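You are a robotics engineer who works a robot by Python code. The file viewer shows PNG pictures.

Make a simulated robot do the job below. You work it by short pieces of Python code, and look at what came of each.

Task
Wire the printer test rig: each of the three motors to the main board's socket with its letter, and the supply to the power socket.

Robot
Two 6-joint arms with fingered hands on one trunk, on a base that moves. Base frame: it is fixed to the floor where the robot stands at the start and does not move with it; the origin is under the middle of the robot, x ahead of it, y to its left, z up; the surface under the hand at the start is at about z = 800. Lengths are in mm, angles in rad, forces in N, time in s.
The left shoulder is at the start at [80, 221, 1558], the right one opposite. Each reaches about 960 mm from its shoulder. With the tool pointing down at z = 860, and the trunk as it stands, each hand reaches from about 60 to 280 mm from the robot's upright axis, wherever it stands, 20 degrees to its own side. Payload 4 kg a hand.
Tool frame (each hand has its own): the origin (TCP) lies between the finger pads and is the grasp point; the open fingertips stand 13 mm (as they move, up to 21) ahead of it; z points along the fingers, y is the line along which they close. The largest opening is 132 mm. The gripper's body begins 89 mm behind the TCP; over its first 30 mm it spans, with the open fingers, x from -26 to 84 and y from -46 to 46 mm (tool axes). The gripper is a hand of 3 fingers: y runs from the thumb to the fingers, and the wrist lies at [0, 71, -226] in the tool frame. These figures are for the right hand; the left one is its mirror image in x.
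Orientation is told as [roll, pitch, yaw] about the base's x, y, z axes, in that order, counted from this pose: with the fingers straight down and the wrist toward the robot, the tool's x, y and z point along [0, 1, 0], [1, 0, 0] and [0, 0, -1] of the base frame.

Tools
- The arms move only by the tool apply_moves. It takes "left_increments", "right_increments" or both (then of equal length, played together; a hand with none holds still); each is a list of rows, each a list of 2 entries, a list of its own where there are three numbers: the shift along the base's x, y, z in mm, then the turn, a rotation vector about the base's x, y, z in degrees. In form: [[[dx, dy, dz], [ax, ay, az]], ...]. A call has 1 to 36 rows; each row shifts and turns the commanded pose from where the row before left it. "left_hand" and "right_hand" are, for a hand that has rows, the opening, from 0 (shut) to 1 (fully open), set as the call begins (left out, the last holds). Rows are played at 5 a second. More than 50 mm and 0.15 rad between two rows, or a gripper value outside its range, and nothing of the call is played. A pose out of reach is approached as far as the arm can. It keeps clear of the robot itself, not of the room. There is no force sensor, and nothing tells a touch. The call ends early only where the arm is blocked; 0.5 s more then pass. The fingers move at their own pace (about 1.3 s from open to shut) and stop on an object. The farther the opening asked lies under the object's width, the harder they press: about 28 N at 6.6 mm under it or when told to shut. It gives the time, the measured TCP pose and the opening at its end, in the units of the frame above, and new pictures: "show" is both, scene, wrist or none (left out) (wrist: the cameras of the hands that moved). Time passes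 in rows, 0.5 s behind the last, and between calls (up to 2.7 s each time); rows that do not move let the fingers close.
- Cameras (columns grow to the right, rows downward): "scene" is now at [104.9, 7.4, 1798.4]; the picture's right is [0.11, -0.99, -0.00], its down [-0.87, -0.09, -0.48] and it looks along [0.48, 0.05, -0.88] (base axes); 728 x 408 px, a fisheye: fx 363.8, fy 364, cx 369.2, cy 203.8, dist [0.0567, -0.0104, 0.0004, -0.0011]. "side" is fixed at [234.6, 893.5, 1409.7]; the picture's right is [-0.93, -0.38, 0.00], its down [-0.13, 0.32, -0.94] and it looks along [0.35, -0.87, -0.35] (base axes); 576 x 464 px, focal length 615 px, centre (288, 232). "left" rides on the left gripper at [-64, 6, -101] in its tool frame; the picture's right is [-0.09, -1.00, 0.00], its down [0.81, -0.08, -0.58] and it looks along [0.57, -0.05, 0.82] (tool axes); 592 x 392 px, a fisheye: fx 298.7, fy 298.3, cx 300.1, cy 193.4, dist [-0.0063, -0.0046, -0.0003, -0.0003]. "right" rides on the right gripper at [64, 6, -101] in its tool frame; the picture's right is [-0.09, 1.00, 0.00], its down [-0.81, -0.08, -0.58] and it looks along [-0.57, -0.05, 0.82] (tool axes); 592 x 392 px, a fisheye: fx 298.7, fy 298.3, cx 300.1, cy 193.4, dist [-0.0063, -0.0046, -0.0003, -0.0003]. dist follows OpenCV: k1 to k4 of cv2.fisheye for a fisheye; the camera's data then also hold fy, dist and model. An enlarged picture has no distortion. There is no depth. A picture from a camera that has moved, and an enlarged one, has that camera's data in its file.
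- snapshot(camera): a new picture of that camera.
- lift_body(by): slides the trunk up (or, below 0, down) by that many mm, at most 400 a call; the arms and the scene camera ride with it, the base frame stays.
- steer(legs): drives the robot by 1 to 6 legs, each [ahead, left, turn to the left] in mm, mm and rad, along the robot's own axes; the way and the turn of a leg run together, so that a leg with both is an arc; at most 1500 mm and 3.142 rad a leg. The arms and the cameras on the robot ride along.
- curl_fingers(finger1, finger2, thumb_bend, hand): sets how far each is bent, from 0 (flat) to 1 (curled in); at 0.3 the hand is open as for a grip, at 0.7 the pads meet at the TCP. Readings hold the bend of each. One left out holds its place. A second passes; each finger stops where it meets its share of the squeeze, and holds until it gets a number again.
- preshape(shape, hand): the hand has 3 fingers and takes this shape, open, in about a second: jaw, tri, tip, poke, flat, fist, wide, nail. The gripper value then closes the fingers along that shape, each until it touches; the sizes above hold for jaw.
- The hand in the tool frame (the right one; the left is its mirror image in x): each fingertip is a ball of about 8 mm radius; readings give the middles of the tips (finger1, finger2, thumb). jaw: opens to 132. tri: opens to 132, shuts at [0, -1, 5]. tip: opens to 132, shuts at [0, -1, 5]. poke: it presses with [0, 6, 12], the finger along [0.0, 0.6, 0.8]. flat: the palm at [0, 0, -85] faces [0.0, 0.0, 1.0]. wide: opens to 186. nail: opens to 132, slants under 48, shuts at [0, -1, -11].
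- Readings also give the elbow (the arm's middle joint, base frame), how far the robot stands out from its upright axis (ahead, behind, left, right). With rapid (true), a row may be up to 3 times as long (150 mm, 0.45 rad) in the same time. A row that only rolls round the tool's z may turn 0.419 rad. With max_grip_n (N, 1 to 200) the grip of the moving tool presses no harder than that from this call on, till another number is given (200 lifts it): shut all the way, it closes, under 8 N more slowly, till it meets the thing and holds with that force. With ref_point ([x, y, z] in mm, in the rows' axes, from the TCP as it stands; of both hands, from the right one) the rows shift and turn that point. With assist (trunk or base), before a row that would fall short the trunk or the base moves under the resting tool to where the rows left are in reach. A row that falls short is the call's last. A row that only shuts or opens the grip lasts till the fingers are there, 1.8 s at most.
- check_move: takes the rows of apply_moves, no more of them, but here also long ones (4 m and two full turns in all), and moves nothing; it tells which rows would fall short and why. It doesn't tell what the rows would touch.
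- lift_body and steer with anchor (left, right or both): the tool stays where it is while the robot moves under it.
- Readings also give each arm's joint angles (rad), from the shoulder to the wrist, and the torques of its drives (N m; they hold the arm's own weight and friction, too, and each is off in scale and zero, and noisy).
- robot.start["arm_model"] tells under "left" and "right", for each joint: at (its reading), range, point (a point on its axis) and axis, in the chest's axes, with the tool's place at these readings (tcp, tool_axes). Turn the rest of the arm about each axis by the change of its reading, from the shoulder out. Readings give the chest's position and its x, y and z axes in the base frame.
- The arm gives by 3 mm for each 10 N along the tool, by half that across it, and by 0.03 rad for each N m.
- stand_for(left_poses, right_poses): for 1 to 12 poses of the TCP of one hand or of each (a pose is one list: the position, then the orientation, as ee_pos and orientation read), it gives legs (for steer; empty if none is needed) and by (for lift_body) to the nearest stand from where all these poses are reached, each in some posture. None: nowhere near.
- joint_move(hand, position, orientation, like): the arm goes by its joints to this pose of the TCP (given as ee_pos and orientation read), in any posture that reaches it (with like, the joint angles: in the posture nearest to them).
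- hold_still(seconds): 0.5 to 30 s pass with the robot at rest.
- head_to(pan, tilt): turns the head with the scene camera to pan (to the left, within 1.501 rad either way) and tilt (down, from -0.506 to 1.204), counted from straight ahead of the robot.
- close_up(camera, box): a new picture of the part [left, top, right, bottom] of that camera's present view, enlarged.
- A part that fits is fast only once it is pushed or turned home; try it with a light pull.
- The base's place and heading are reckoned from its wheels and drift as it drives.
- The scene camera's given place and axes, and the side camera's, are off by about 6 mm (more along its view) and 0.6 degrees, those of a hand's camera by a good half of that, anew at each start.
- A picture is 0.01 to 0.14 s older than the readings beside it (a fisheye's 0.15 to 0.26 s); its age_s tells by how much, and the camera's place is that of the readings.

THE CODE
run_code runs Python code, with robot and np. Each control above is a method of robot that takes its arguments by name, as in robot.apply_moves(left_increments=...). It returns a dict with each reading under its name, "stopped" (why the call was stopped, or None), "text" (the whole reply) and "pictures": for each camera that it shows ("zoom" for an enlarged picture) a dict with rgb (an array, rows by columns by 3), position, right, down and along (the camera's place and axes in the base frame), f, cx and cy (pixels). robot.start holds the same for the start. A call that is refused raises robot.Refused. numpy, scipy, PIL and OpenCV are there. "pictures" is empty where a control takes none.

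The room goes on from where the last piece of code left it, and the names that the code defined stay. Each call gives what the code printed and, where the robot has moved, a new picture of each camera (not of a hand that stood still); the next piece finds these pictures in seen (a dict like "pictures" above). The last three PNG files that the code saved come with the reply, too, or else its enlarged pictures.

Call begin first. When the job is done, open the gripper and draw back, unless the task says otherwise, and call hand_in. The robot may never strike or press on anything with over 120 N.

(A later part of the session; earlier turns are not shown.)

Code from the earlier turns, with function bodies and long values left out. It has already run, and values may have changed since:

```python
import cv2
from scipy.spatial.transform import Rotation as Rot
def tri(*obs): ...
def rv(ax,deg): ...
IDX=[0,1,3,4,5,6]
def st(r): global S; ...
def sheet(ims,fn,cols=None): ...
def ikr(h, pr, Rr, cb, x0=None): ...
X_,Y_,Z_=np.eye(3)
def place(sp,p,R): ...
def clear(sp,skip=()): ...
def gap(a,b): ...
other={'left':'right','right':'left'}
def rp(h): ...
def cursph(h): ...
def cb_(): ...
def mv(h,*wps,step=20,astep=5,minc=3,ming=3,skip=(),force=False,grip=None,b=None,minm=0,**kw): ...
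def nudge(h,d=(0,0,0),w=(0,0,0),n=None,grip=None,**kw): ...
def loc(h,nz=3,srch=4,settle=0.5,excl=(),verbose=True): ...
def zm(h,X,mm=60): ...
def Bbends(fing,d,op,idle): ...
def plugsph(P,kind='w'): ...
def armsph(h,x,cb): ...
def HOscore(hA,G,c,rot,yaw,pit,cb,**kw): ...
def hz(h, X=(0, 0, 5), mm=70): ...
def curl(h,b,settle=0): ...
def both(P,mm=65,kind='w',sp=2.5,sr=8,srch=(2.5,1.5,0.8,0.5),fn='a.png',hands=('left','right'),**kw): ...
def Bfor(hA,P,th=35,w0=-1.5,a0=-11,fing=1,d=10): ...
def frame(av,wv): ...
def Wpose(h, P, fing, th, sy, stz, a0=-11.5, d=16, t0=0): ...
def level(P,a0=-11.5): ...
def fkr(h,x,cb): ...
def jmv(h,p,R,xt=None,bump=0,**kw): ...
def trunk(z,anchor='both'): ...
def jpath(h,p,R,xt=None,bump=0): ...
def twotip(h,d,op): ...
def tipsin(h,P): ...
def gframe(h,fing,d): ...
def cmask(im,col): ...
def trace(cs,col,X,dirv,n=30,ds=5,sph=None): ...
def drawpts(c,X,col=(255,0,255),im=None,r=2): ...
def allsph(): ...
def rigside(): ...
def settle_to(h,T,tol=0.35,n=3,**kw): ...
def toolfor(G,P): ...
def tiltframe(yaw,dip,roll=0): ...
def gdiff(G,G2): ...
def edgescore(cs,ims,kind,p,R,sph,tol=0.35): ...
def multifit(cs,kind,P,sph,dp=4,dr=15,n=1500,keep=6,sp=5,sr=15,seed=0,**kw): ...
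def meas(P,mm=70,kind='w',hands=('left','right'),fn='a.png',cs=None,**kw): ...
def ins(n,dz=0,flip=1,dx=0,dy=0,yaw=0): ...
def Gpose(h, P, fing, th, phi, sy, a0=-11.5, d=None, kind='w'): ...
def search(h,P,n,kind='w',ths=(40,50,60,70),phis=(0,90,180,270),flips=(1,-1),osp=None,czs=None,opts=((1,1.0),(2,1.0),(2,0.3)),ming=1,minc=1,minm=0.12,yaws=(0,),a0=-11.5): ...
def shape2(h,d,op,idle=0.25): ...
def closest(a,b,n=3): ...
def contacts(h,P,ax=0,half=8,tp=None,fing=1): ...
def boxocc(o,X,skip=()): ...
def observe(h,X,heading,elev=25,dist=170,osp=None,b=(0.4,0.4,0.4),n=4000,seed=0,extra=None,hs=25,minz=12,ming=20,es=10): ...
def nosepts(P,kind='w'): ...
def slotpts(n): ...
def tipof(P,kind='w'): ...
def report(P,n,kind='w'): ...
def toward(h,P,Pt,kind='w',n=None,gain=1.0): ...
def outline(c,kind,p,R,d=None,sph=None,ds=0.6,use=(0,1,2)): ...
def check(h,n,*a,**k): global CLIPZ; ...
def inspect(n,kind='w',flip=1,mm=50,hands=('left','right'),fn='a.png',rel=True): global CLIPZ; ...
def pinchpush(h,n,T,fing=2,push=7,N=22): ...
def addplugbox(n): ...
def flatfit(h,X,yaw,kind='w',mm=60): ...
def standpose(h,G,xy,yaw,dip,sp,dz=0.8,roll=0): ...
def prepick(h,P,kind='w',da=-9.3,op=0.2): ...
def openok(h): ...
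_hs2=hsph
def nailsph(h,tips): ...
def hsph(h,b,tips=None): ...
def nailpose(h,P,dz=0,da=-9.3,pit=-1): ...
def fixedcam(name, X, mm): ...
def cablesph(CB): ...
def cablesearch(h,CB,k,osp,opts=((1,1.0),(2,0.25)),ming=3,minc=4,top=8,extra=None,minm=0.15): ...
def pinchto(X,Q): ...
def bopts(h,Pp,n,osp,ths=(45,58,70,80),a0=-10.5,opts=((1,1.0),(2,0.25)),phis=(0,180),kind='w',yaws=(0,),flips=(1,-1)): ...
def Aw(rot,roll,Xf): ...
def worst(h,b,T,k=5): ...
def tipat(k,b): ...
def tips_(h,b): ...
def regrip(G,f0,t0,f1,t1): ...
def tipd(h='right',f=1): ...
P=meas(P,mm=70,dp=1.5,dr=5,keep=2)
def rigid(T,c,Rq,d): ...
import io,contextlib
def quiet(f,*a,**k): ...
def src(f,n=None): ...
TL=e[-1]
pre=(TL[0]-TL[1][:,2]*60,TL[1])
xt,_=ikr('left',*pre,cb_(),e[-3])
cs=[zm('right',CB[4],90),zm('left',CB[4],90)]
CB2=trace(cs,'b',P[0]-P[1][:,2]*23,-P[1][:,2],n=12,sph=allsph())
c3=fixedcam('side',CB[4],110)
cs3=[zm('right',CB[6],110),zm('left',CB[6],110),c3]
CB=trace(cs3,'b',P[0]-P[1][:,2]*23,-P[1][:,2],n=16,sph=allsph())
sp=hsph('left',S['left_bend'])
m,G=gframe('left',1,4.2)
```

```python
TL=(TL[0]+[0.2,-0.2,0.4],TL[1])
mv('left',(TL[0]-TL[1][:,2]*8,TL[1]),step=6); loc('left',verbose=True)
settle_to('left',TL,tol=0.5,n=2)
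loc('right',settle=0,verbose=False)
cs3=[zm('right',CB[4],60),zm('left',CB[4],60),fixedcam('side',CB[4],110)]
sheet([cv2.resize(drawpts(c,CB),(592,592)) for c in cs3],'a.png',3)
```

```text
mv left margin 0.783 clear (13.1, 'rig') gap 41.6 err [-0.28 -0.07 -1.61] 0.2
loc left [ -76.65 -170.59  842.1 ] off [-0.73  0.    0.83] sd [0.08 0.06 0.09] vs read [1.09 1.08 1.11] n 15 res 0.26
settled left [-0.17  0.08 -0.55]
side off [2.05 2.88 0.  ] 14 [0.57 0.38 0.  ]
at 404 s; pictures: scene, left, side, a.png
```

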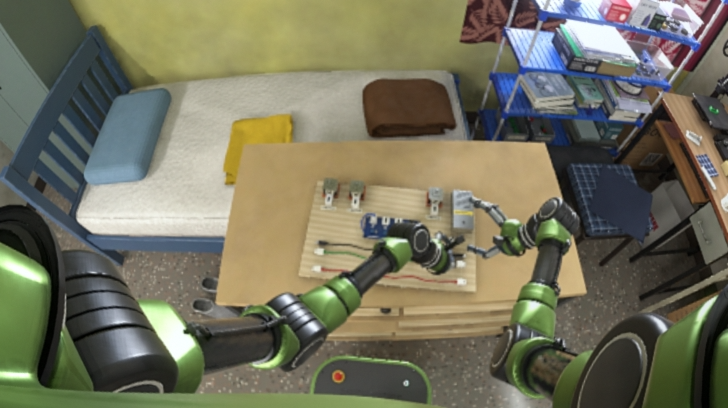

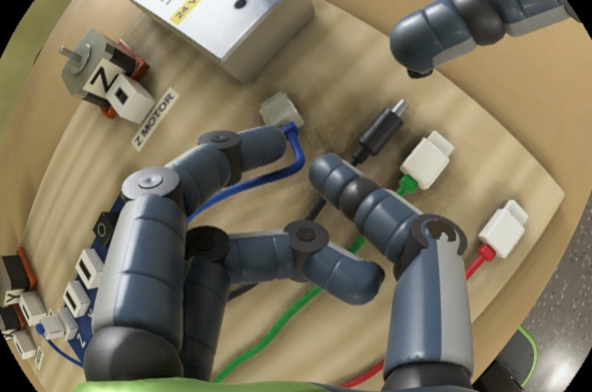

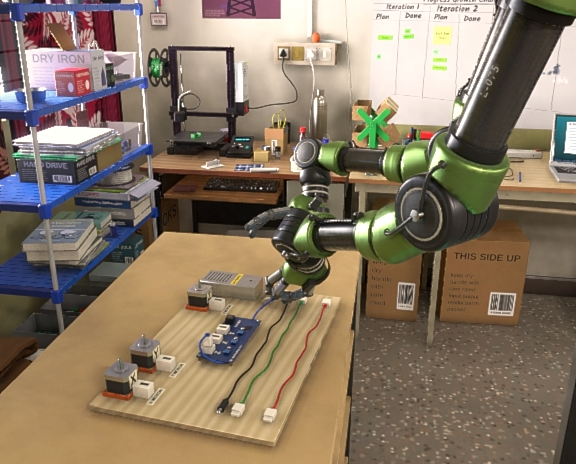

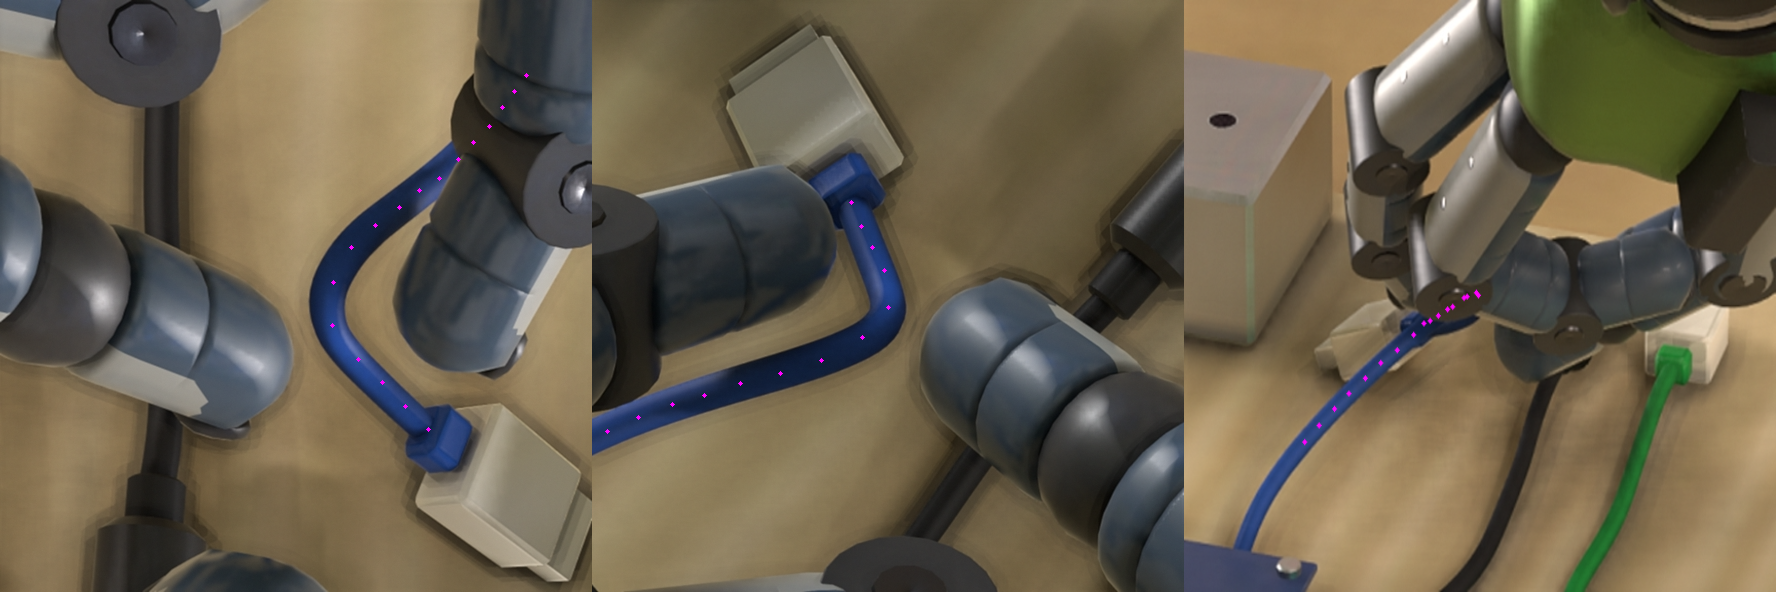

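```python
curl('left',[0.75,None,0.74],0.7); print(tipd('left',0))
nudge('left',[3,4,15],n=4)
loc('left'); loc('right',settle=0,verbose=False); print(S['left_fingertips'],tipd('left',0))
X=CB[2]+[3,4,15]
cs=[zm('right',X,80),zm('left',X,80)]
sheet([c['rgb'] for c in cs],'a.png')
```

```text
curl left [0.71, 1.0, 0.73] [[-12.5, 5.7, 2.5], [12.1, -21.9, -43.7], [-0.4, -6.3, 2.3]]
17.0
loc left [ -69.97 -169.39  852.31] off [-0.53 -0.11 -0.09] sd [0.06 0.04 0.07] vs read [-0.15 -0.15 -0.29] n 14 res 0.1
[[-12.5, 5.7, 2.5], [12.1, -21.9, -43.7], [-0.4, -6.3, 2.3]] 17.0
at 407 s; pictures: scene, left, side, a.png
```

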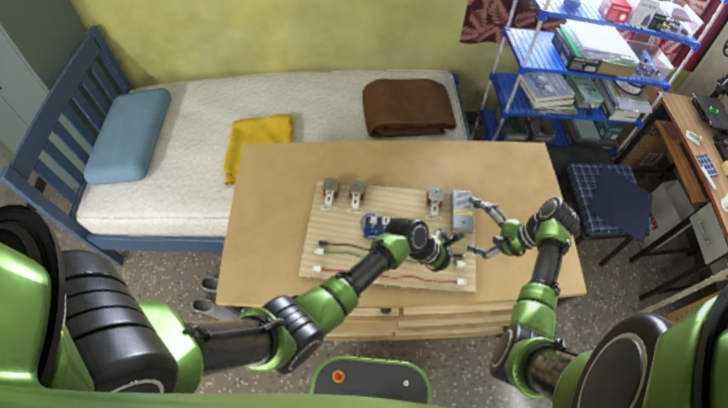

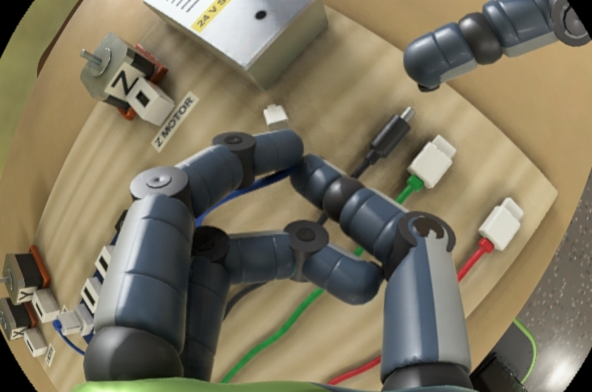

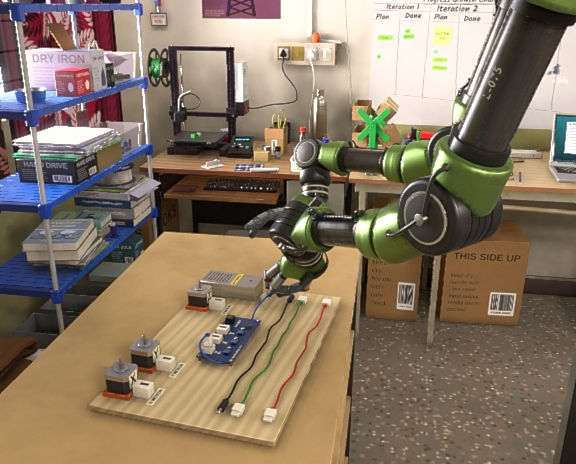

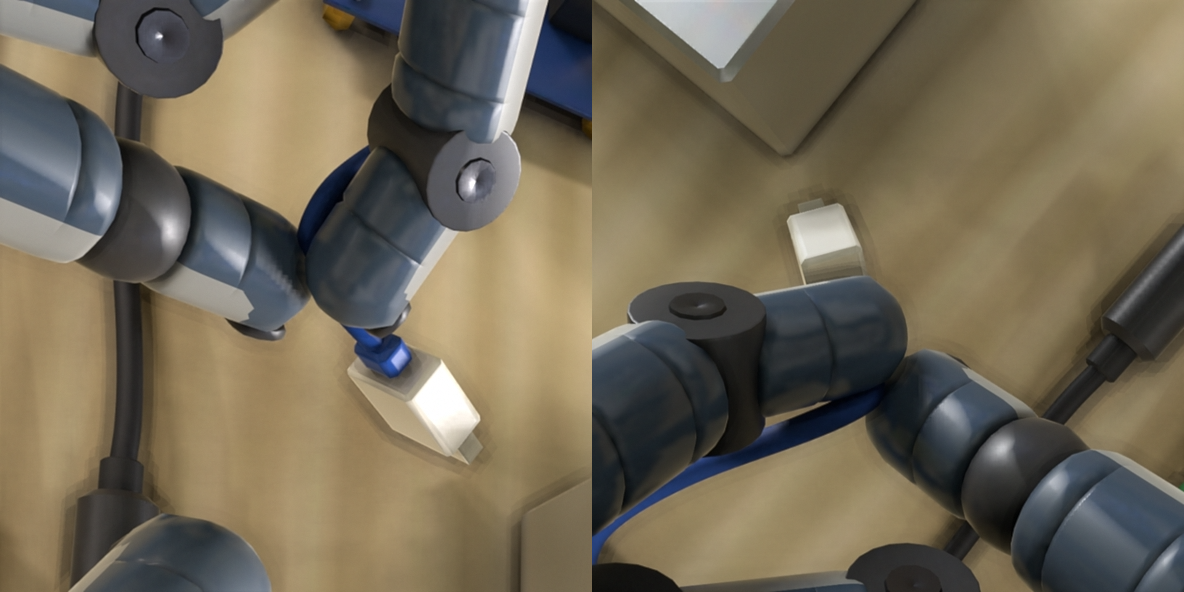

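```python
p,R=rp('left'); c=p+R@m; d=np.array([-48,-152,882])-c
mv('left',(p+d,R),step=6)
loc('left'); loc('right',settle=0,verbose=False); print(S['left_fingertips'],tipd('left',0))
p,R=rp('left'); c=p+R@m
X=c+[15,-8,-22]
cs=[zm('right',X,80),zm('left',X,80),fixedcam('side',X,110)]
sheet([cv2.resize(c_['rgb'],(592,592)) for c_ in cs],'a.png',3)
```

```text
mv left margin 0.836 clear (35.2, 'rig') gap 43.0 err [ 0.57 -1.33 -1.47] 0.1
loc left [ -51.79 -146.89  881.96] off [-0.12  0.81 -0.58] sd [0.12 0.06 0.11] vs read [-0.17  0.15  0.97] n 9 res 0.29
[[-11.7, 7.2, 2.0], [12.1, -21.9, -43.7], [-0.4, -6.3, 2.3]] 17.6
side off [2.   2.92 0.  ] 16 [0.62 0.42 0.  ]
at 410 s; pictures: scene, left, side, a.png
```

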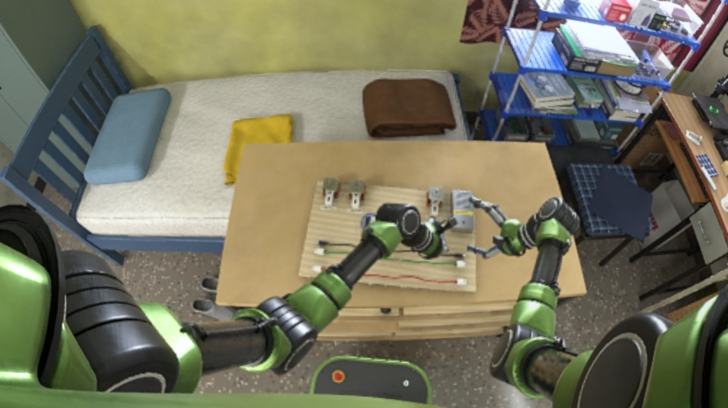

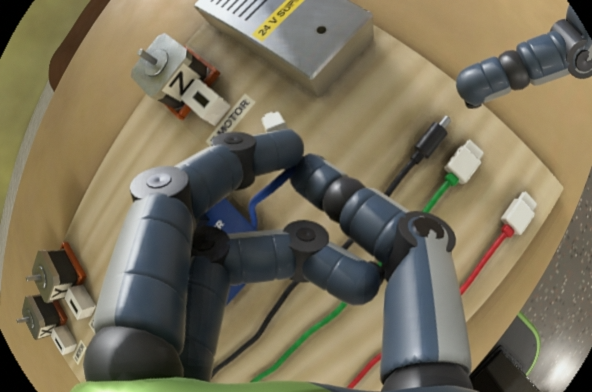

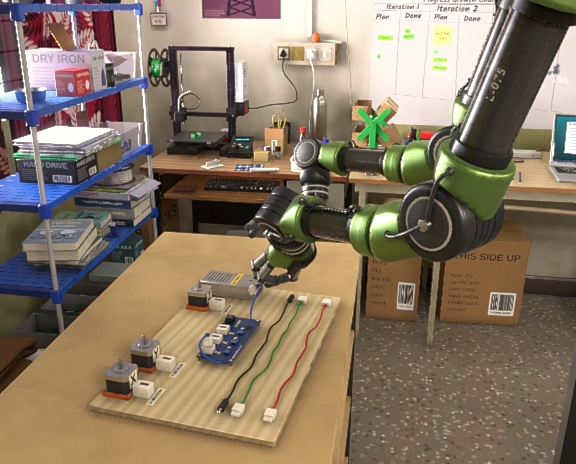

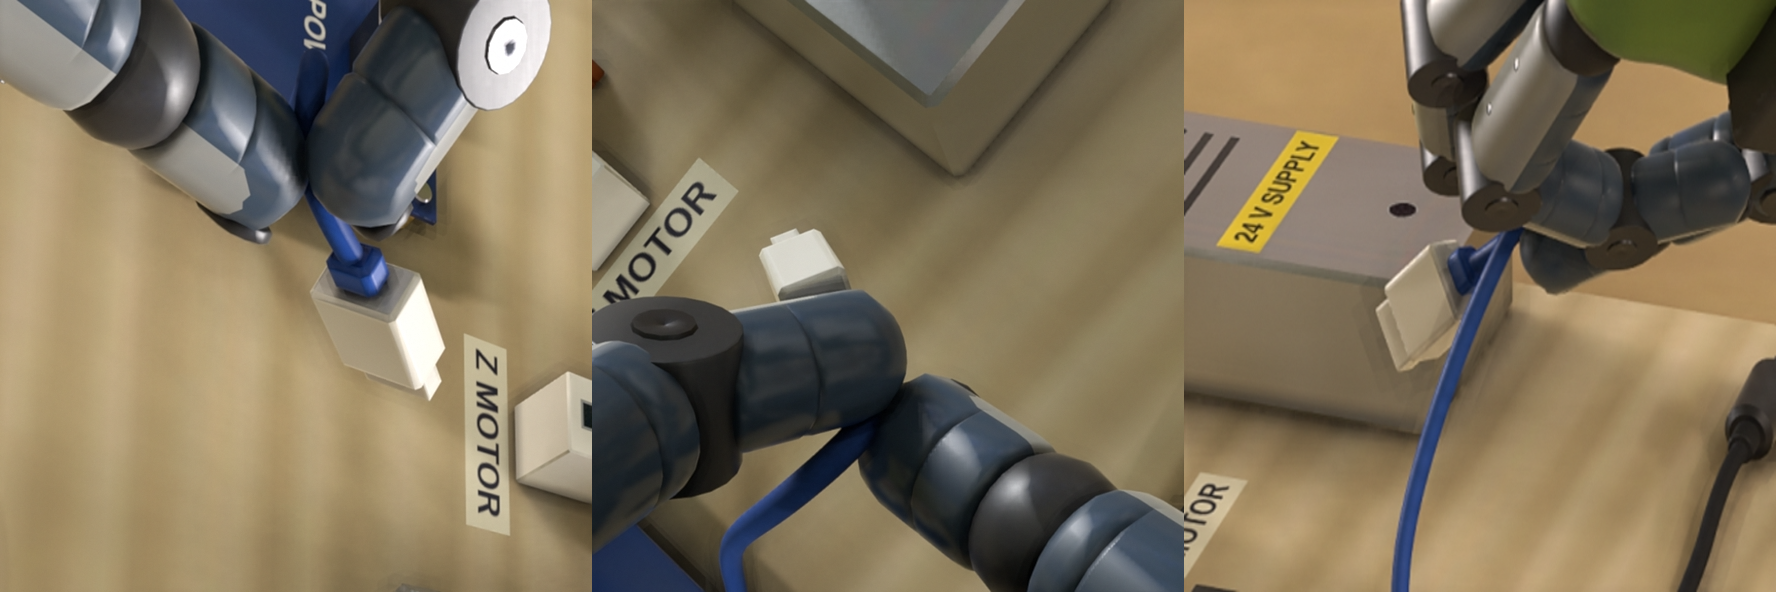

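```python
c3=cs[2]; sx=c3['rgb'].shape[1]/592; sy=c3['rgb'].shape[0]/592
rl=tri((cs[0],(357,265)),(c3,((1462-1184)*sx,270*sy))); ns=tri((cs[0],(403,385)),(c3,((1390-1184)*sx,338*sy))); print(rl,ns)
def findplug(rel,nose,kind='w',cs=None,mm=70,**kw):
    av=(nose-rel)/np.linalg.norm(nose-rel); best=[]
    e1=np.cross(av,Z_ if abs(av[2])<0.9 else X_); e1/=np.linalg.norm(e1); sph=allsph(); ctr=(rel+nose)/2
    cs=cs or [zm(h,ctr,mm) for h in ('left','right')]
    for ro in (range(0,180,30) if kind=='w' else [0]):
        P0=(rel+av*(21 if kind=='w' else 25),frame(av,rv(av,ro)@e1)); buf=io.StringIO()
        with contextlib.redirect_stdout(buf): Q=multifit(cs,kind,P0,sph,dp=2.5,dr=12,n=600,keep=2)
        sc=float(buf.getvalue().split('np.float32(')[1].split(')')[0]); best.append((sc,ro,Q))
    best.sort(key=lambda b:-b[0]); print([(b[0],b[1]) for b in best])
    return meas(best[0][2],kind=kind,cs=cs,dp=1,dr=4,keep=2,**kw)
P=findplug(rl[0],ns[0],cs=cs[:2]+[c3],fn=None)
sheet([cv2.resize(i,(592,592)) for i in meas.ims],'a.png',3)
o=bopts('right',P,'mZ',cursph('left'),ths=(50,58,65,72),a0=-11)
for e in o[:6]: print(e)
```

```text
(array([ -30.9 , -152.85,  867.93]), array([0.31, 0.31])) (array([ -11.28, -158.28,  849.04]), array([0.29, 0.29]))
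[(0.85, 90), (0.85, 120), (0.85, 150), (0.62, 60), (0.6, 0), (0.59, 30)]
multifit [np.float32(0.85), np.float32(0.84), np.float32(0.84), np.float32(0.84), np.float32(0.84), np.float32(0.84)] p [ -16.31 -156.9   853.77] w [-0.561, 0.441, -0.7] a [0.712, -0.173, -0.68] spread [0.01 0.01 0.04]
at 410 s; pictures: a.png
```

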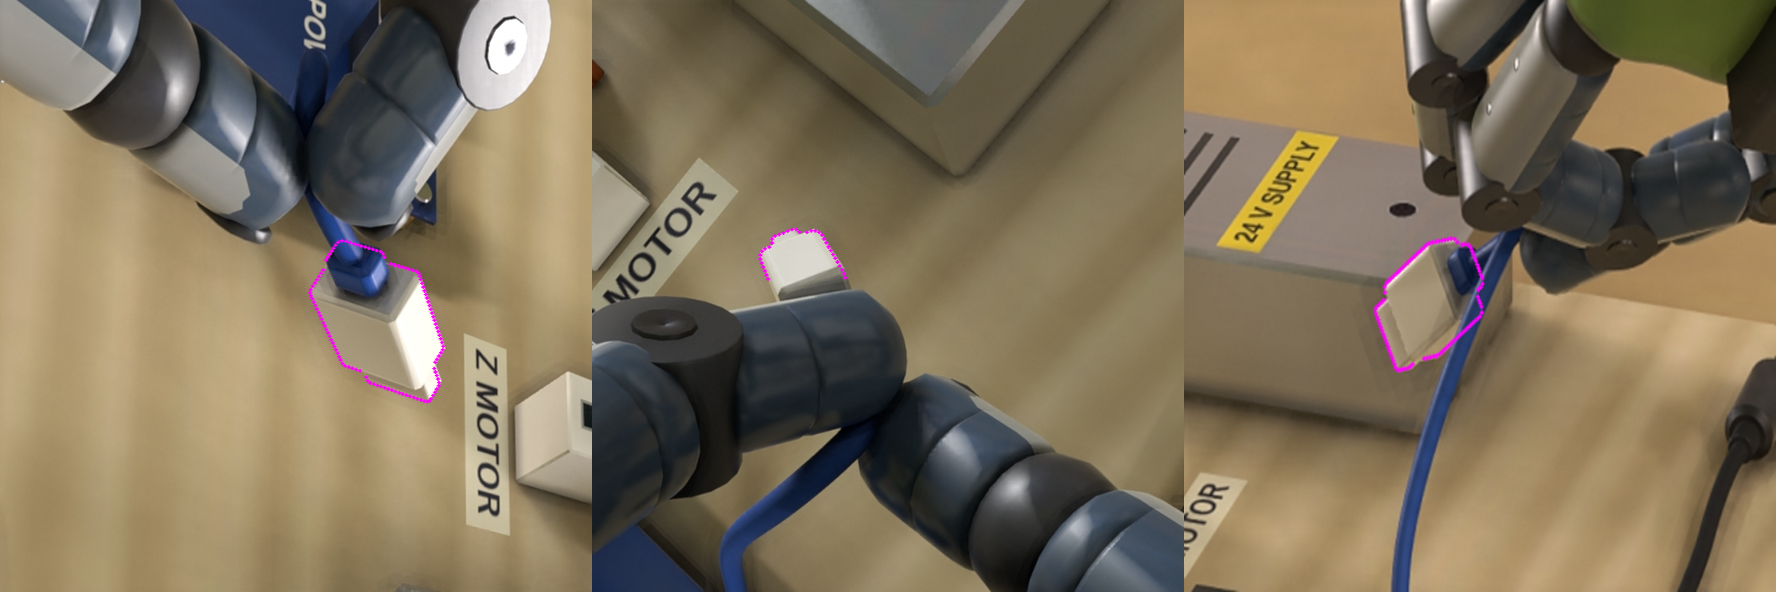

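```python
def insopts(h,n,fing,idle,phi,sy,th,a0=-11,kind='w',yaws=(0,),x0=None):
    out=[]; cb=cb_()
    dd=5.5 if (kind=='w' and phi%180==0) else (8 if kind=='k' else 12)
    b=Bbends(fing,dd,0,idle); sp=_hs2(h,b); spo=_hs2(h,Bbends(fing,dd,4.5,idle))
    for fl in [1,-1]:
        for yw in yaws:
            p2,R2,_=Gpose(h,ins(n,0,fl,yaw=yw),fing,th,phi,sy,a0=a0,kind=kind,d=dd); c2=min(clear(place(sp,p2,R2)),clear(place(spo,p2,R2)))
            if c2[0]<0: continue
            x2,m2=ikr(h,p2,R2,cb,x0) if x0 is not None else ikr(h,p2,R2,cb)
            if m2>0.1: out.append((fl,yw,c2,round(m2,2),x2))
    return out
ol=cursph('left'); cb=cb_()
for fing,idle in [(2,0.25),(1,1.0)]:
  for phi in [0,180]:
    for sy in [1,-1]:
      for th in [50,65,80]:
        io_=insopts('right','mZ',fing,idle,phi,sy,th)
        if not io_: continue
        p,R,dd=Gpose('right',P,fing,th,phi,sy,a0=-11); sp=place(_hs2('right',Bbends(fing,dd,4,idle)),p,R); x,mm_=ikr('right',p,R,cb)
        print(fing,phi,sy,th,'z',R[:,2],'clr',clear(sp),'gap',round(gap(ol,sp),1),'m',round(mm_,2),x,'| ins',[(i[0],i[2],i[3],i[4]) for i in io_])
```

```text
2 0 1 50 z [ 0.04  0.26 -0.96] clr (22.7, 'sup') gap -20.7 m 0.49 [-0.18  0.21  1.29 -0.44 -1.52 -1.39] | ins [(-1, (1.1, 'mZ'), np.float64(0.91), array([-0.11,  0.1 ,  1.21,  0.6 , -0.92,  0.58]))]
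2 0 1 65 z [-0.19  0.36 -0.91] clr (19.8, 'sup') gap -12.4 m 0.41 [-0.11  0.38  1.05 -0.31 -1.59 -1.57] | ins [(-1, (0.8, 'mZ'), np.float64(0.84), array([-0.12,  0.04,  1.14,  0.83, -0.6 ,  0.23]))]
2 180 1 50 z [ 0.87 -0.48  0.09] clr (0.7, 'rig') gap -7.5 m 0.31 [-0.5   0.09  0.61  0.47  0.82  1.01] | ins [(1, (1.1, 'mZ'), np.float64(0.91), array([-0.11,  0.1 ,  1.21,  0.6 , -0.92,  0.58]))]
2 180 1 65 z [ 0.79 -0.51  0.34] clr (-53.3, 'table') gap 7.4 m -2.24 [-0.51  0.47  0.23 -2.74 -1.46 -2.02] | ins [(1, (0.8, 'mZ'), np.float64(0.84), array([-0.12,  0.04,  1.14,  0.83, -0.6 ,  0.23]))]
1 0 1 50 z [ 0.04  0.26 -0.96] clr (27.3, 'sup') gap -3.8 m 0.1 [-0.09  0.43  0.96 -0.13 -1.91 -0.62] | ins [(-1, (2.3, 'mZ'), np.float64(0.76), array([-0.13,  0.03,  1.06,  2.06, -0.44,  0.21]))]
1 0 1 65 z [-0.19  0.36 -0.91] clr (27.4, 'sup') gap 12.0 m -0.39 [-0.05  0.83  0.23 -0.08 -1.71 -0.75] | ins [(-1, (2.0, 'mZ'), np.float64(0.26), array([-0.14,  0.12,  0.74,  2.6 , -0.78, -0.45]))]
1 0 -1 50 z [ 0.01  0.19 -0.98] clr (28.4, 'sup') gap -14.8 m 0.73 [ 0.02  0.08  1.39  0.71 -0.96  2.27] | ins [(-1, (1.1, 'mZ'), np.float64(0.84), array([-0.32,  0.16,  1.14, -0.69, -1.16, -0.18]))]
1 180 1 50 z [ 0.87 -0.48  0.09] clr (-58.0, 'table') gap 8.1 m -2.86 [-0.51  0.52  0.23 -2.72 -1.95 -1.04] | ins [(1, (2.3, 'mZ'), np.float64(0.76), array([-0.13,  0.03,  1.06,  2.06, -0.44,  0.21]))]
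1 180 1 65 z [ 0.79 -0.51  0.34] clr (-58.0, 'table') gap 16.1 m -3.74 [-0.46  0.65  0.23 -2.81 -2.01 -1.11] | ins [(1, (2.0, 'mZ'), np.float64(0.26), array([-0.14,  0.12,  0.74,  2.6 , -0.78, -0.45]))]
1 180 -1 50 z [ 0.9  -0.41  0.11] clr (-21.0, 'rig') gap -10.5 m -0.2 [-0.66  0.41  0.23  1.83  1.33 -1.56] | ins [(1, (1.1, 'mZ'), np.float64(0.84), array([-0.32,  0.16,  1.14, -0.69, -1.16, -0.18]))]
at 410 s; pictures: none, as the robot has not moved
```

```python
def hplan(hh,Pp,n,c,kind='w',ths=(52,58,65,72),phis=(0,180),N=250,maxr=40,dlim=None,seed=0,a0=-11,ming=3,opts=((2,0.25),(1,1.0)),yaws=(0,),sd=(8,8,5),d0=(0,0,0),rolls=(0,),top=8):
    # hh holds the cable at c; the other hand is to take the plug Pp for socket n
    h=other[hh]; rng=np.random.default_rng(seed); cb=cb_(); T0=rp(hh); ol=cursph(hh); sl=hsph(hh,S[hh+'_bend']); xl0=np.array(S[hh+'_joint angles'])[IDX]; types=[]
    for fing,idle in opts:
      for phi in phis:
        for sy in [1,-1]:
          for th in ths:
           for ro in rolls:
            Pr=(Pp[0],rv(Pp[1][:,2],ro)@Pp[1])
            p,R,dd=Gpose(h,Pr,fing,th,phi,sy,a0=a0,kind=kind); sp=_hs2(h,Bbends(fing,dd,4,idle)); g=min(gap(ol,place(sp,p-R[:,2]*k,R)) for k in (0,12,25))
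            if g<ming: continue
            io_=insopts(h,n,fing,idle,phi,sy,th,a0,kind,yaws)
            if io_: types.append((fing,idle,phi,sy,th,ro,g,(p,R),sp,io_))
    print('types',[(t[0],t[2],t[3],t[4],t[5],round(t[6],1)) for t in types]); out=[]
    for it in range(N):
        w=rng.normal(size=3); w*=rng.uniform(0,1)**0.5*maxr/np.linalg.norm(w)*(it>0); Rq=Rot.from_rotvec(w,degrees=True).as_matrix(); d=(rng.normal(size=3)*sd+d0)*(it>0)
        if dlim and np.linalg.norm(c+d-dlim[0])>dlim[1]: continue
        TL=rigid(T0,c,Rq,d); P2=rigid(Pp,c,Rq,d)
        if clear(place(sl,*TL))[0]<8 or clear(plugsph(P2))[0]<5: continue
        xl,ml=ikr(hh,*TL,cb,xl0)
        if ml<0.15 or np.abs(xl-xl0).max()>1.3: continue
        for fing,idle,phi,sy,th,ro,g,T,sp,io_ in types:
            T2=rigid(T,c,Rq,d); c1=clear(place(sp,*T2))[0]
            if c1<4: continue
            for fl,yw,c2,m2,x2 in io_:
                x1,m1=ikr(h,*T2,cb,x2)
                if m1<0.12 or x1[4]*x2[4]<0 or abs(x1[4])<0.25: continue
                s=min(g,8)/8+min(m1,m2,ml,0.4)*2+min(c2[0],3)/6-np.linalg.norm(w)/80-0.1*np.abs(x2-x1).max()-abs(ro)/60
                out.append((round(s,2),fing,phi,sy,th,ro,fl,yw,round(g,1),c1,c2[0],round(ml,2),round(m1,2),m2,np.round(w),np.round(d),x1,x2,TL))
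    out.sort(key=lambda o:-o[0])
    for o in out[:top]: print(*o[:-1])
    return out
p,R=rp('left'); c=p+R@m; print(c,np.linalg.norm(c-[-30,-99,817]))
import time; t0=time.time()
HP=hplan('left',P,'mZ',c,dlim=(np.array([-30,-99,817]),np.linalg.norm(c-[-30,-99,817])+2),rolls=(0,-15,15)); print(time.time()-t0)
```

```text
[ -47.38 -153.19  881.71] 86.17387418566149
types [(2, 180, 1, 65, 0, 7.4), (2, 180, 1, 65, -15, 7.7), (2, 180, 1, 65, 15, 8.1), (2, 180, 1, 72, 0, 10.4), (2, 180, 1, 72, -15, 11.1), (2, 180, 1, 72, 15, 10.1), (1, 0, 1, 58, -15, 6.3), (1, 0, 1, 65, 0, 11.5), (1, 0, 1, 65, -15, 10.0), (1, 0, 1, 65, 15, 8.6), (1, 180, 1, 52, 0, 7.9), (1, 180, 1, 52, -15, 8.1), (1, 180, 1, 52, 15, 3.8), (1, 180, 1, 58, 0, 10.3), (1, 180, 1, 58, -15, 10.3), (1, 180, 1, 58, 15, 8.4), (1, 180, 1, 65, 0, 13.1), (1, 180, 1, 65, -15, 13.0), (1, 180, 1, 65, 15, 13.3)]
1.42 1 0 1 65 0 -1 0 11.5 23.5 2.0 0.91 0.21 0.26 [ 1. -5. -1.] [ -1.   1. -12.] [-0.04  0.64  0.52 -0.06 -1.8  -0.75] [-0.14  0.12  0.74  2.6  -0.78 -0.45]
1.41 1 180 1 52 -15 1 0 8.1 15.4 2.3 0.86 0.57 0.69 [-20.  21.  20.] [-6. -1. -1.] [ 0.04 -0.08  0.87  2.16 -1.   -0.72] [-0.13  0.04  1.03  2.17 -0.47  0.09]
1.41 1 180 1 52 -15 1 0 8.1 15.7 2.3 0.65 0.56 0.69 [-6. 34. 15.] [-13.   3.  -6.] [-0.12 -0.21  1.14  2.3  -0.67 -0.43] [-0.13  0.04  1.03  2.17 -0.47  0.09]
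1.4 1 180 1 52 -15 1 0 8.1 16.5 2.3 0.81 0.65 0.69 [-8. 27. 25.] [ 5. -2.  0.] [ 0.08 -0.09  0.95  2.07 -1.03 -0.39] [-0.13  0.04  1.03  2.17 -0.47  0.09]
1.4 1 180 1 52 -15 1 0 8.1 7.0 2.3 0.76 0.35 0.69 [ 2. 22. 18.] [-4. -3. -2.] [-0.07 -0.05  0.79  2.52 -1.07 -0.63] [-0.13  0.04  1.03  2.17 -0.47  0.09]
1.39 1 180 1 58 -15 1 0 10.3 10.3 2.1 0.65 0.45 0.45 [-6. 34. 15.] [-13.   3.  -6.] [-0.1  -0.16  1.    2.41 -0.82 -0.61] [-0.13  0.06  0.93  2.42 -0.59 -0.21]
1.37 1 180 1 52 -15 1 0 8.1 9.9 2.3 0.73 0.44 0.69 [ 7. 25. 30.] [16.  8. -2.] [ 0.05  0.02  0.74  2.24 -1.21 -0.33] [-0.13  0.04  1.03  2.17 -0.47  0.09]
1.37 1 180 1 58 -15 1 0 10.3 10.0 2.1 0.81 0.45 0.45 [-8. 27. 25.] [ 5. -2.  0.] [ 0.1  -0.    0.75  2.15 -1.18 -0.58] [-0.13  0.06  0.93  2.42 -0.59 -0.21]
9.40342926979065
at 410 s; pictures: none, as the robot has not moved
```

```python
src(armsph)
for e in [HP[1],HP[3],HP[7],HP[0]]:
    TL2=e[-1]; xl,_=ikr('left',*TL2,cb_(),np.array(S['left_joint angles'])[IDX]); al=armsph('left',xl,cb_()); ar=armsph('right',e[16],cb_())
    print(e[:6],'arm gap',round(gap(al,ar),1),'arm-table',clear(ar), 'right arm vs left hand',round(gap(ar,place(hsph('left',S['left_bend']),*TL2)),1),xl)
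```

```text
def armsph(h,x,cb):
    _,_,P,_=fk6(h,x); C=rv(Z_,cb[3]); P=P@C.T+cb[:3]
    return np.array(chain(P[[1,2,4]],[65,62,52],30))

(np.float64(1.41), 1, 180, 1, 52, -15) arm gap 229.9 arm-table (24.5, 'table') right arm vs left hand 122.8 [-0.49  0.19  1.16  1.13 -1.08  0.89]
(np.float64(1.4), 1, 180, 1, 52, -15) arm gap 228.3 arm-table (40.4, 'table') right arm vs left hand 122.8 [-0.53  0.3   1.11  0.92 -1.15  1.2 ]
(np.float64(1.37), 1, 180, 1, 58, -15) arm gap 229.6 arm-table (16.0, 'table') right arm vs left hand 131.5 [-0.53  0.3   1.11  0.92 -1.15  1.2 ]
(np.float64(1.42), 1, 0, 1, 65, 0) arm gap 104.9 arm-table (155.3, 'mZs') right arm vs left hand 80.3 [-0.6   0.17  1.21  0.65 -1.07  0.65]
at 410 s; pictures: none, as the robot has not moved
```

```python
def turnhold(hh,Pp,w,d=(0,0,0),fing=1):
    m_=gframe(hh,fing,2.0)[0]; T0=rp(hh); c=T0[0]+T0[1]@m_; wps=[]
    for u in (0.33,0.66,1): wps.append(rigid(T0,c,Rot.from_rotvec(np.array(w)*u,degrees=True).as_matrix(),np.array(d)*u))
    mv(hh,*wps,step=6,astep=3); return rigid(Pp,c,Rot.from_rotvec(w,degrees=True).as_matrix(),np.array(d,float))
P2=turnhold('left',P,[-8,28,18],[0,0,0])
loc('left'); loc('right',settle=0,verbose=False); print(S['left_fingertips'],tipd('left',0))
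X=P2[0]-P2[1][:,2]*9
cs=[zm('right',X,80),zm('left',X,80),fixedcam('side',X,110)]
P=findplug(P2[0]-P2[1][:,2]*21,P2[0]+P2[1][:,2]*7,cs=cs,fn=None)
sheet([cv2.resize(i,(592,592)) for i in meas.ims],'a.png',3)
```

```text
mv left margin 0.751 clear (56.5, 'sup') gap 56.1 err [ 0.84  1.68 -2.1 ] 0.4
loc left [ -52.5  -147.37  883.41] off [-0.19 -0.11  0.69] sd [0.05 0.04 0.11] vs read [-0.21 -0.71  1.81] n 15 res 0.22
[[-11.7, 7.2, 2.0], [12.1, -21.9, -43.7], [-0.4, -6.3, 2.3]] 17.6
side off [1.87 2.95 0.  ] 15 [0.56 0.43 0.  ]
[(0.83, 120), (0.83, 150), (0.56, 0), (0.5, 30), (0.46, 90), (0.45, 60)]
multifit [np.float32(0.83), np.float32(0.83), np.float32(0.83), np.float32(0.83), np.float32(0.83), np.float32(0.83)] p [ -26.66 -156.44  845.09] w [-0.679, 0.547, -0.49] a [0.488, -0.163, -0.857] spread [0.01 0.01 0.01]
at 414 s; pictures: scene, left, side, a.png
```

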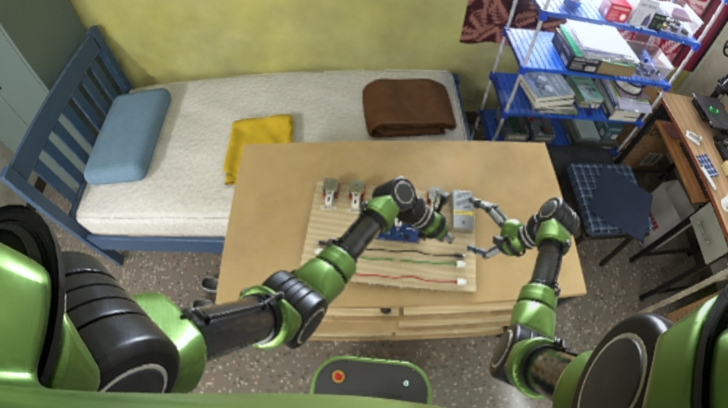

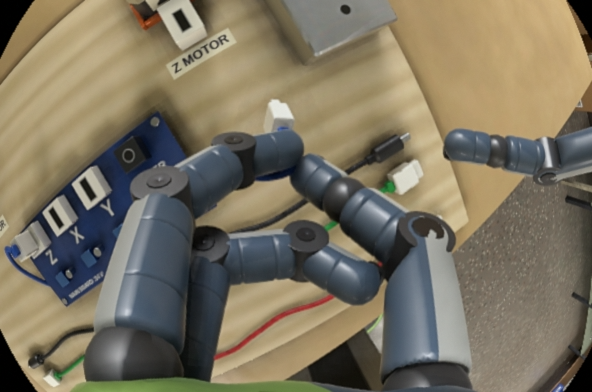

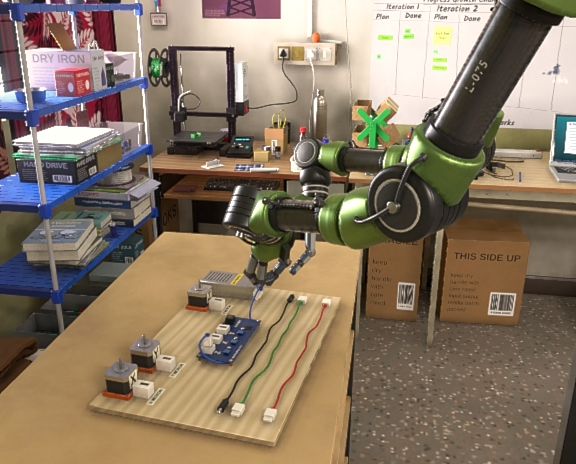

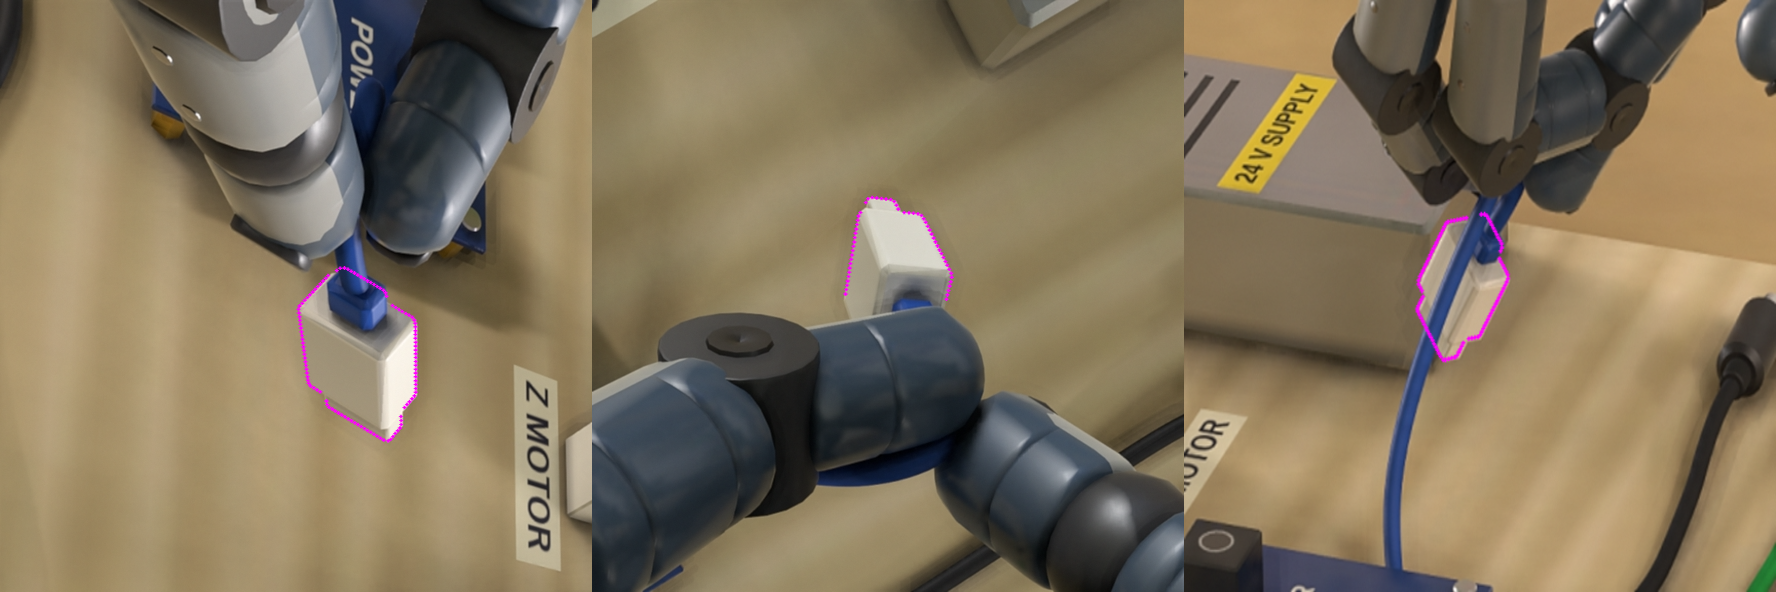

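```python
p,R=rp('left'); c=p+R@m; print(c,np.linalg.norm(c-[-30,-99,817]))
ol=cursph('left'); cb=cb_()
for fing,idle in [(2,0.25),(1,1.0)]:
  for phi in [0,180]:
    for sy in [1]:
      for th in [45,55,65,75]:
       io_=insopts('right','mZ',fing,idle,phi,sy,th)
       if not io_: continue
       for ro in [-20,0,20]:
        p,R,dd=Gpose('right',(P[0],rv(P[1][:,2],ro)@P[1]),fing,th,phi,sy,a0=-11); sp=place(_hs2('right',Bbends(fing,dd,4,idle)),p,R); x,mm_=ikr('right',p,R,cb,io_[0][4])
        print(fing,phi,th,ro,'z',R[:,2],'clr',clear(sp),'gap',round(gap(ol,sp),1),'m',round(mm_,2),x,'| ins',io_[0][2][0],io_[0][3])
```

```text
[ -46.86 -152.2   881.39] 85.21184532573967
2 0 45 -20 z [-0.23  0.09 -0.97] clr (23.2, 'sup') gap -34.8 m 0.4 [-0.24  0.39  0.99 -0.56 -1.61 -1.55] | ins 1.3 0.91
2 0 45 0 z [-0.11  0.3  -0.95] clr (26.6, 'sup') gap -19.5 m 0.36 [-0.14  0.33  1.1  -0.36 -1.65 -1.38] | ins 1.3 0.91
2 0 45 20 z [ 0.06  0.47 -0.88] clr (25.4, 'rig') gap -15.9 m 0.36 [-0.05  0.25  1.2  -0.16 -1.65 -1.19] | ins 1.3 0.91
2 0 55 -20 z [-0.38  0.13 -0.91] clr (20.7, 'sup') gap -22.1 m 0.4 [-0.2   0.55  0.71 -0.49 -1.61 -1.62] | ins 1.0 0.9
2 0 55 0 z [-0.25  0.39 -0.89] clr (23.9, 'sup') gap -19.0 m 0.35 [-0.09  0.45  0.89 -0.27 -1.66 -1.48] | ins 1.0 0.9
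2 0 55 20 z [-0.06  0.58 -0.81] clr (25.4, 'rig') gap -10.8 m 0.34 [ 0.01  0.35  1.04 -0.05 -1.66 -1.32] | ins 1.0 0.9
2 0 65 -20 z [-0.53  0.18 -0.83] clr (17.2, 'sup') gap -16.1 m -0.9 [-0.17  0.88  0.23 -0.43 -1.41 -1.59] | ins 0.8 0.85
2 0 65 0 z [-0.39  0.46 -0.8 ] clr (20.1, 'sup') gap -14.2 m 0.19 [-0.05  0.66  0.49 -0.2  -1.58 -1.56] | ins 0.8 0.85
2 0 65 20 z [-0.17  0.67 -0.72] clr (25.6, 'rig') gap -7.4 m 0.37 [ 0.06  0.48  0.77  0.03 -1.64 -1.46] | ins 0.8 0.85
2 180 45 -20 z [ 0.92 -0.32 -0.24] clr (15.4, 'pcb') gap -4.6 m 0.96 [-0.35 -0.18  1.26  0.32 -0.03  1.  ] | ins 1.3 0.91
2 180 45 0 z [ 0.8  -0.53 -0.27] clr (23.0, 'pcb') gap -9.7 m 0.86 [-0.51 -0.1   1.16  1.41  0.34  0.25] | ins 1.3 0.91
2 180 45 20 z [ 0.63 -0.7  -0.33] clr (27.1, 'bP') gap -22.6 m -1.7 [-0.65  0.05  0.99 -1.63 -0.68  3.  ] | ins 1.3 0.91
2 180 55 -20 z [ 0.94 -0.32 -0.07] clr (7.3, 'pcb') gap 5.0 m 0.77 [-0.38 -0.13  1.07  0.24  0.26  1.  ] | ins 1.0 0.9
2 180 55 0 z [ 0.81 -0.57 -0.1 ] clr (14.7, 'pcb') gap 10.0 m 0.63 [-0.57 -0.02  0.93  1.01  0.57  0.6 ] | ins 1.0 0.9
2 180 55 20 z [ 0.62 -0.77 -0.17] clr (18.9, 'bP') gap -2.5 m 0.46 [-0.66  0.14  0.76  1.28  0.85  0.67] | ins 1.0 0.9
2 180 65 -20 z [ 0.94 -0.32  0.1 ] clr (-8.3, 'rig') gap 12.2 m -1.51 [-0.42 -0.02  0.71  2.86 -0.65 -2.17] | ins 0.8 0.85
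2 180 65 0 z [ 0.8  -0.6   0.08] clr (-4.1, 'rig') gap 11.2 m 0.21 [-0.6   0.17  0.51  0.77  0.88  0.81] | ins 0.8 0.85
2 180 65 20 z [ 0.58 -0.81 -0.01] clr (7.3, 'rig') gap 10.9 m -0.77 [-0.68  0.46  0.23  1.06  1.15  1.  ] | ins 0.8 0.85
1 0 45 -20 z [-0.23  0.09 -0.97] clr (29.8, 'sup') gap -18.0 m -0.67 [-0.17  0.86  0.23 -0.28 -1.73 -0.63] | ins 2.3 0.83
1 0 45 0 z [-0.11  0.3  -0.95] clr (29.2, 'rig') gap -15.5 m 0.11 [-0.06  0.62  0.56 -0.04 -1.9  -0.57] | ins 2.3 0.83
1 0 45 20 z [ 0.06  0.47 -0.88] clr (26.9, 'rig') gap -2.9 m 0.09 [ 0.06  0.46  0.81  0.23 -1.92 -0.44] | ins 2.3 0.83
1 0 55 -20 z [-0.38  0.13 -0.91] clr (29.8, 'sup') gap -10.9 m -2.26 [-0.14  1.02  0.23 -0.25 -1.7  -0.69] | ins 2.2 0.56
1 0 55 0 z [-0.25  0.39 -0.89] clr (25.5, 'sup') gap -15.6 m -1.47 [-0.02  0.92  0.23 -0.01 -1.7  -0.66] | ins 2.2 0.56
1 0 55 20 z [-0.06  0.58 -0.81] clr (22.5, 'sup') gap 1.9 m -0.29 [ 0.09  0.77  0.23  0.25 -1.73 -0.63] | ins 2.2 0.56
1 0 65 -20 z [-0.53  0.18 -0.83] clr (25.4, 'sup') gap -5.0 m -3.34 [-0.12  1.14  0.23 -0.23 -1.73 -0.76] | ins 2.0 0.26
1 0 65 0 z [-0.39  0.46 -0.8 ] clr (19.6, 'sup') gap -3.6 m -2.75 [ 0.    1.06  0.23  0.02 -1.7  -0.76] | ins 2.0 0.26
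1 0 65 20 z [-0.17  0.67 -0.72] clr (15.4, 'sup') gap 10.9 m -2.04 [ 0.12  0.94  0.23  0.26 -1.68 -0.77] | ins 2.0 0.26
1 180 45 -20 z [ 0.92 -0.32 -0.24] clr (12.9, 'rig') gap 5.3 m -1.37 [-0.42 -0.03  0.76  2.86 -0.94 -1.17] | ins 2.3 0.83
1 180 45 0 z [ 0.8  -0.53 -0.27] clr (11.2, 'rig') gap -2.5 m -3.84 [-0.82  0.07  0.32  2.86 -1.49 -1.21] | ins 2.3 0.83
1 180 45 20 z [ 0.63 -0.7  -0.33] clr (13.0, 'rig') gap -8.4 m -8.14 [-1.87  0.07  0.23  2.86 -2.01 -1.41] | ins 2.3 0.83
1 180 55 -20 z [ 0.94 -0.32 -0.07] clr (-24.7, 'table') gap 11.6 m -1.43 [-0.41  0.24  0.23  2.86 -1.42 -1.22] | ins 2.2 0.56
1 180 55 0 z [ 0.81 -0.57 -0.1 ] clr (-28.6, 'table') gap 4.5 m -4.15 [-0.79  0.29  0.23  2.86 -1.86 -1.28] | ins 2.2 0.56
1 180 55 20 z [ 0.62 -0.77 -0.17] clr (-25.0, 'rig') gap -2.6 m -6.54 [-1.19  0.45  0.23  2.86 -2.01 -1.61] | ins 2.2 0.56
1 180 65 -20 z [ 0.94 -0.32  0.1 ] clr (-58.0, 'table') gap 13.4 m -2.69 [-0.38  0.4   0.23  2.86 -1.79 -1.34] | ins 2.0 0.26
1 180 65 0 z [ 0.8  -0.6   0.08] clr (-58.0, 'table') gap 8.5 m -4.56 [-0.7   0.49  0.23  2.86 -2.01 -1.5 ] | ins 2.0 0.26
1 180 65 20 z [ 0.58 -0.81 -0.01] clr (-58.0, 'table') gap 2.0 m -6.22 [-0.95  0.64  0.23  2.86 -2.01 -1.87] | ins 2.0 0.26
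at 414 s; pictures: none, as the robot has not moved
```

```python
P2=turnhold('left',P,[0,0,22],[38,-1,1])
loc('left'); loc('right',settle=0,verbose=False); print(S['left_fingertips'],tipd('left',0))
X=P2[0]-P2[1][:,2]*9
cs=[zm('right',X,80),zm('left',X,80),fixedcam('side',X,110)]
P=findplug(P2[0]-P2[1][:,2]*21,P2[0]+P2[1][:,2]*7,cs=cs,fn=None)
sheet([cv2.resize(i,(592,592)) for i in meas.ims],'a.png',3)
```

```text
mv left margin 0.775 clear (44.6, 'sup') gap 52.1 err [ 0.34  0.54 -1.31] 0.3
loc left [ -16.08 -150.32  884.32] off [ 0.36 -0.03  1.41] sd [0.04 0.04 0.08] vs read [-0.52 -0.02  1.22] n 17 res 0.4
[[-11.7, 7.2, 2.0], [12.1, -21.9, -43.7], [-0.4, -6.3, 2.3]] 17.6
side off [1.88 3.04 0.  ] 14 [0.53 0.43 0.  ]
[(0.91, 90), (0.91, 120), (0.91, 150), (0.73, 30), (0.73, 60), (0.58, 0)]
multifit [np.float32(0.91), np.float32(0.91), np.float32(0.91), np.float32(0.91), np.float32(0.91), np.float32(0.91)] p [   9.   -147.36  844.8 ] w [-0.882, 0.168, -0.44] a [0.459, 0.097, -0.883] spread [0.01 0.01 0.01]
at 417 s; pictures: scene, left, side, a.png
```

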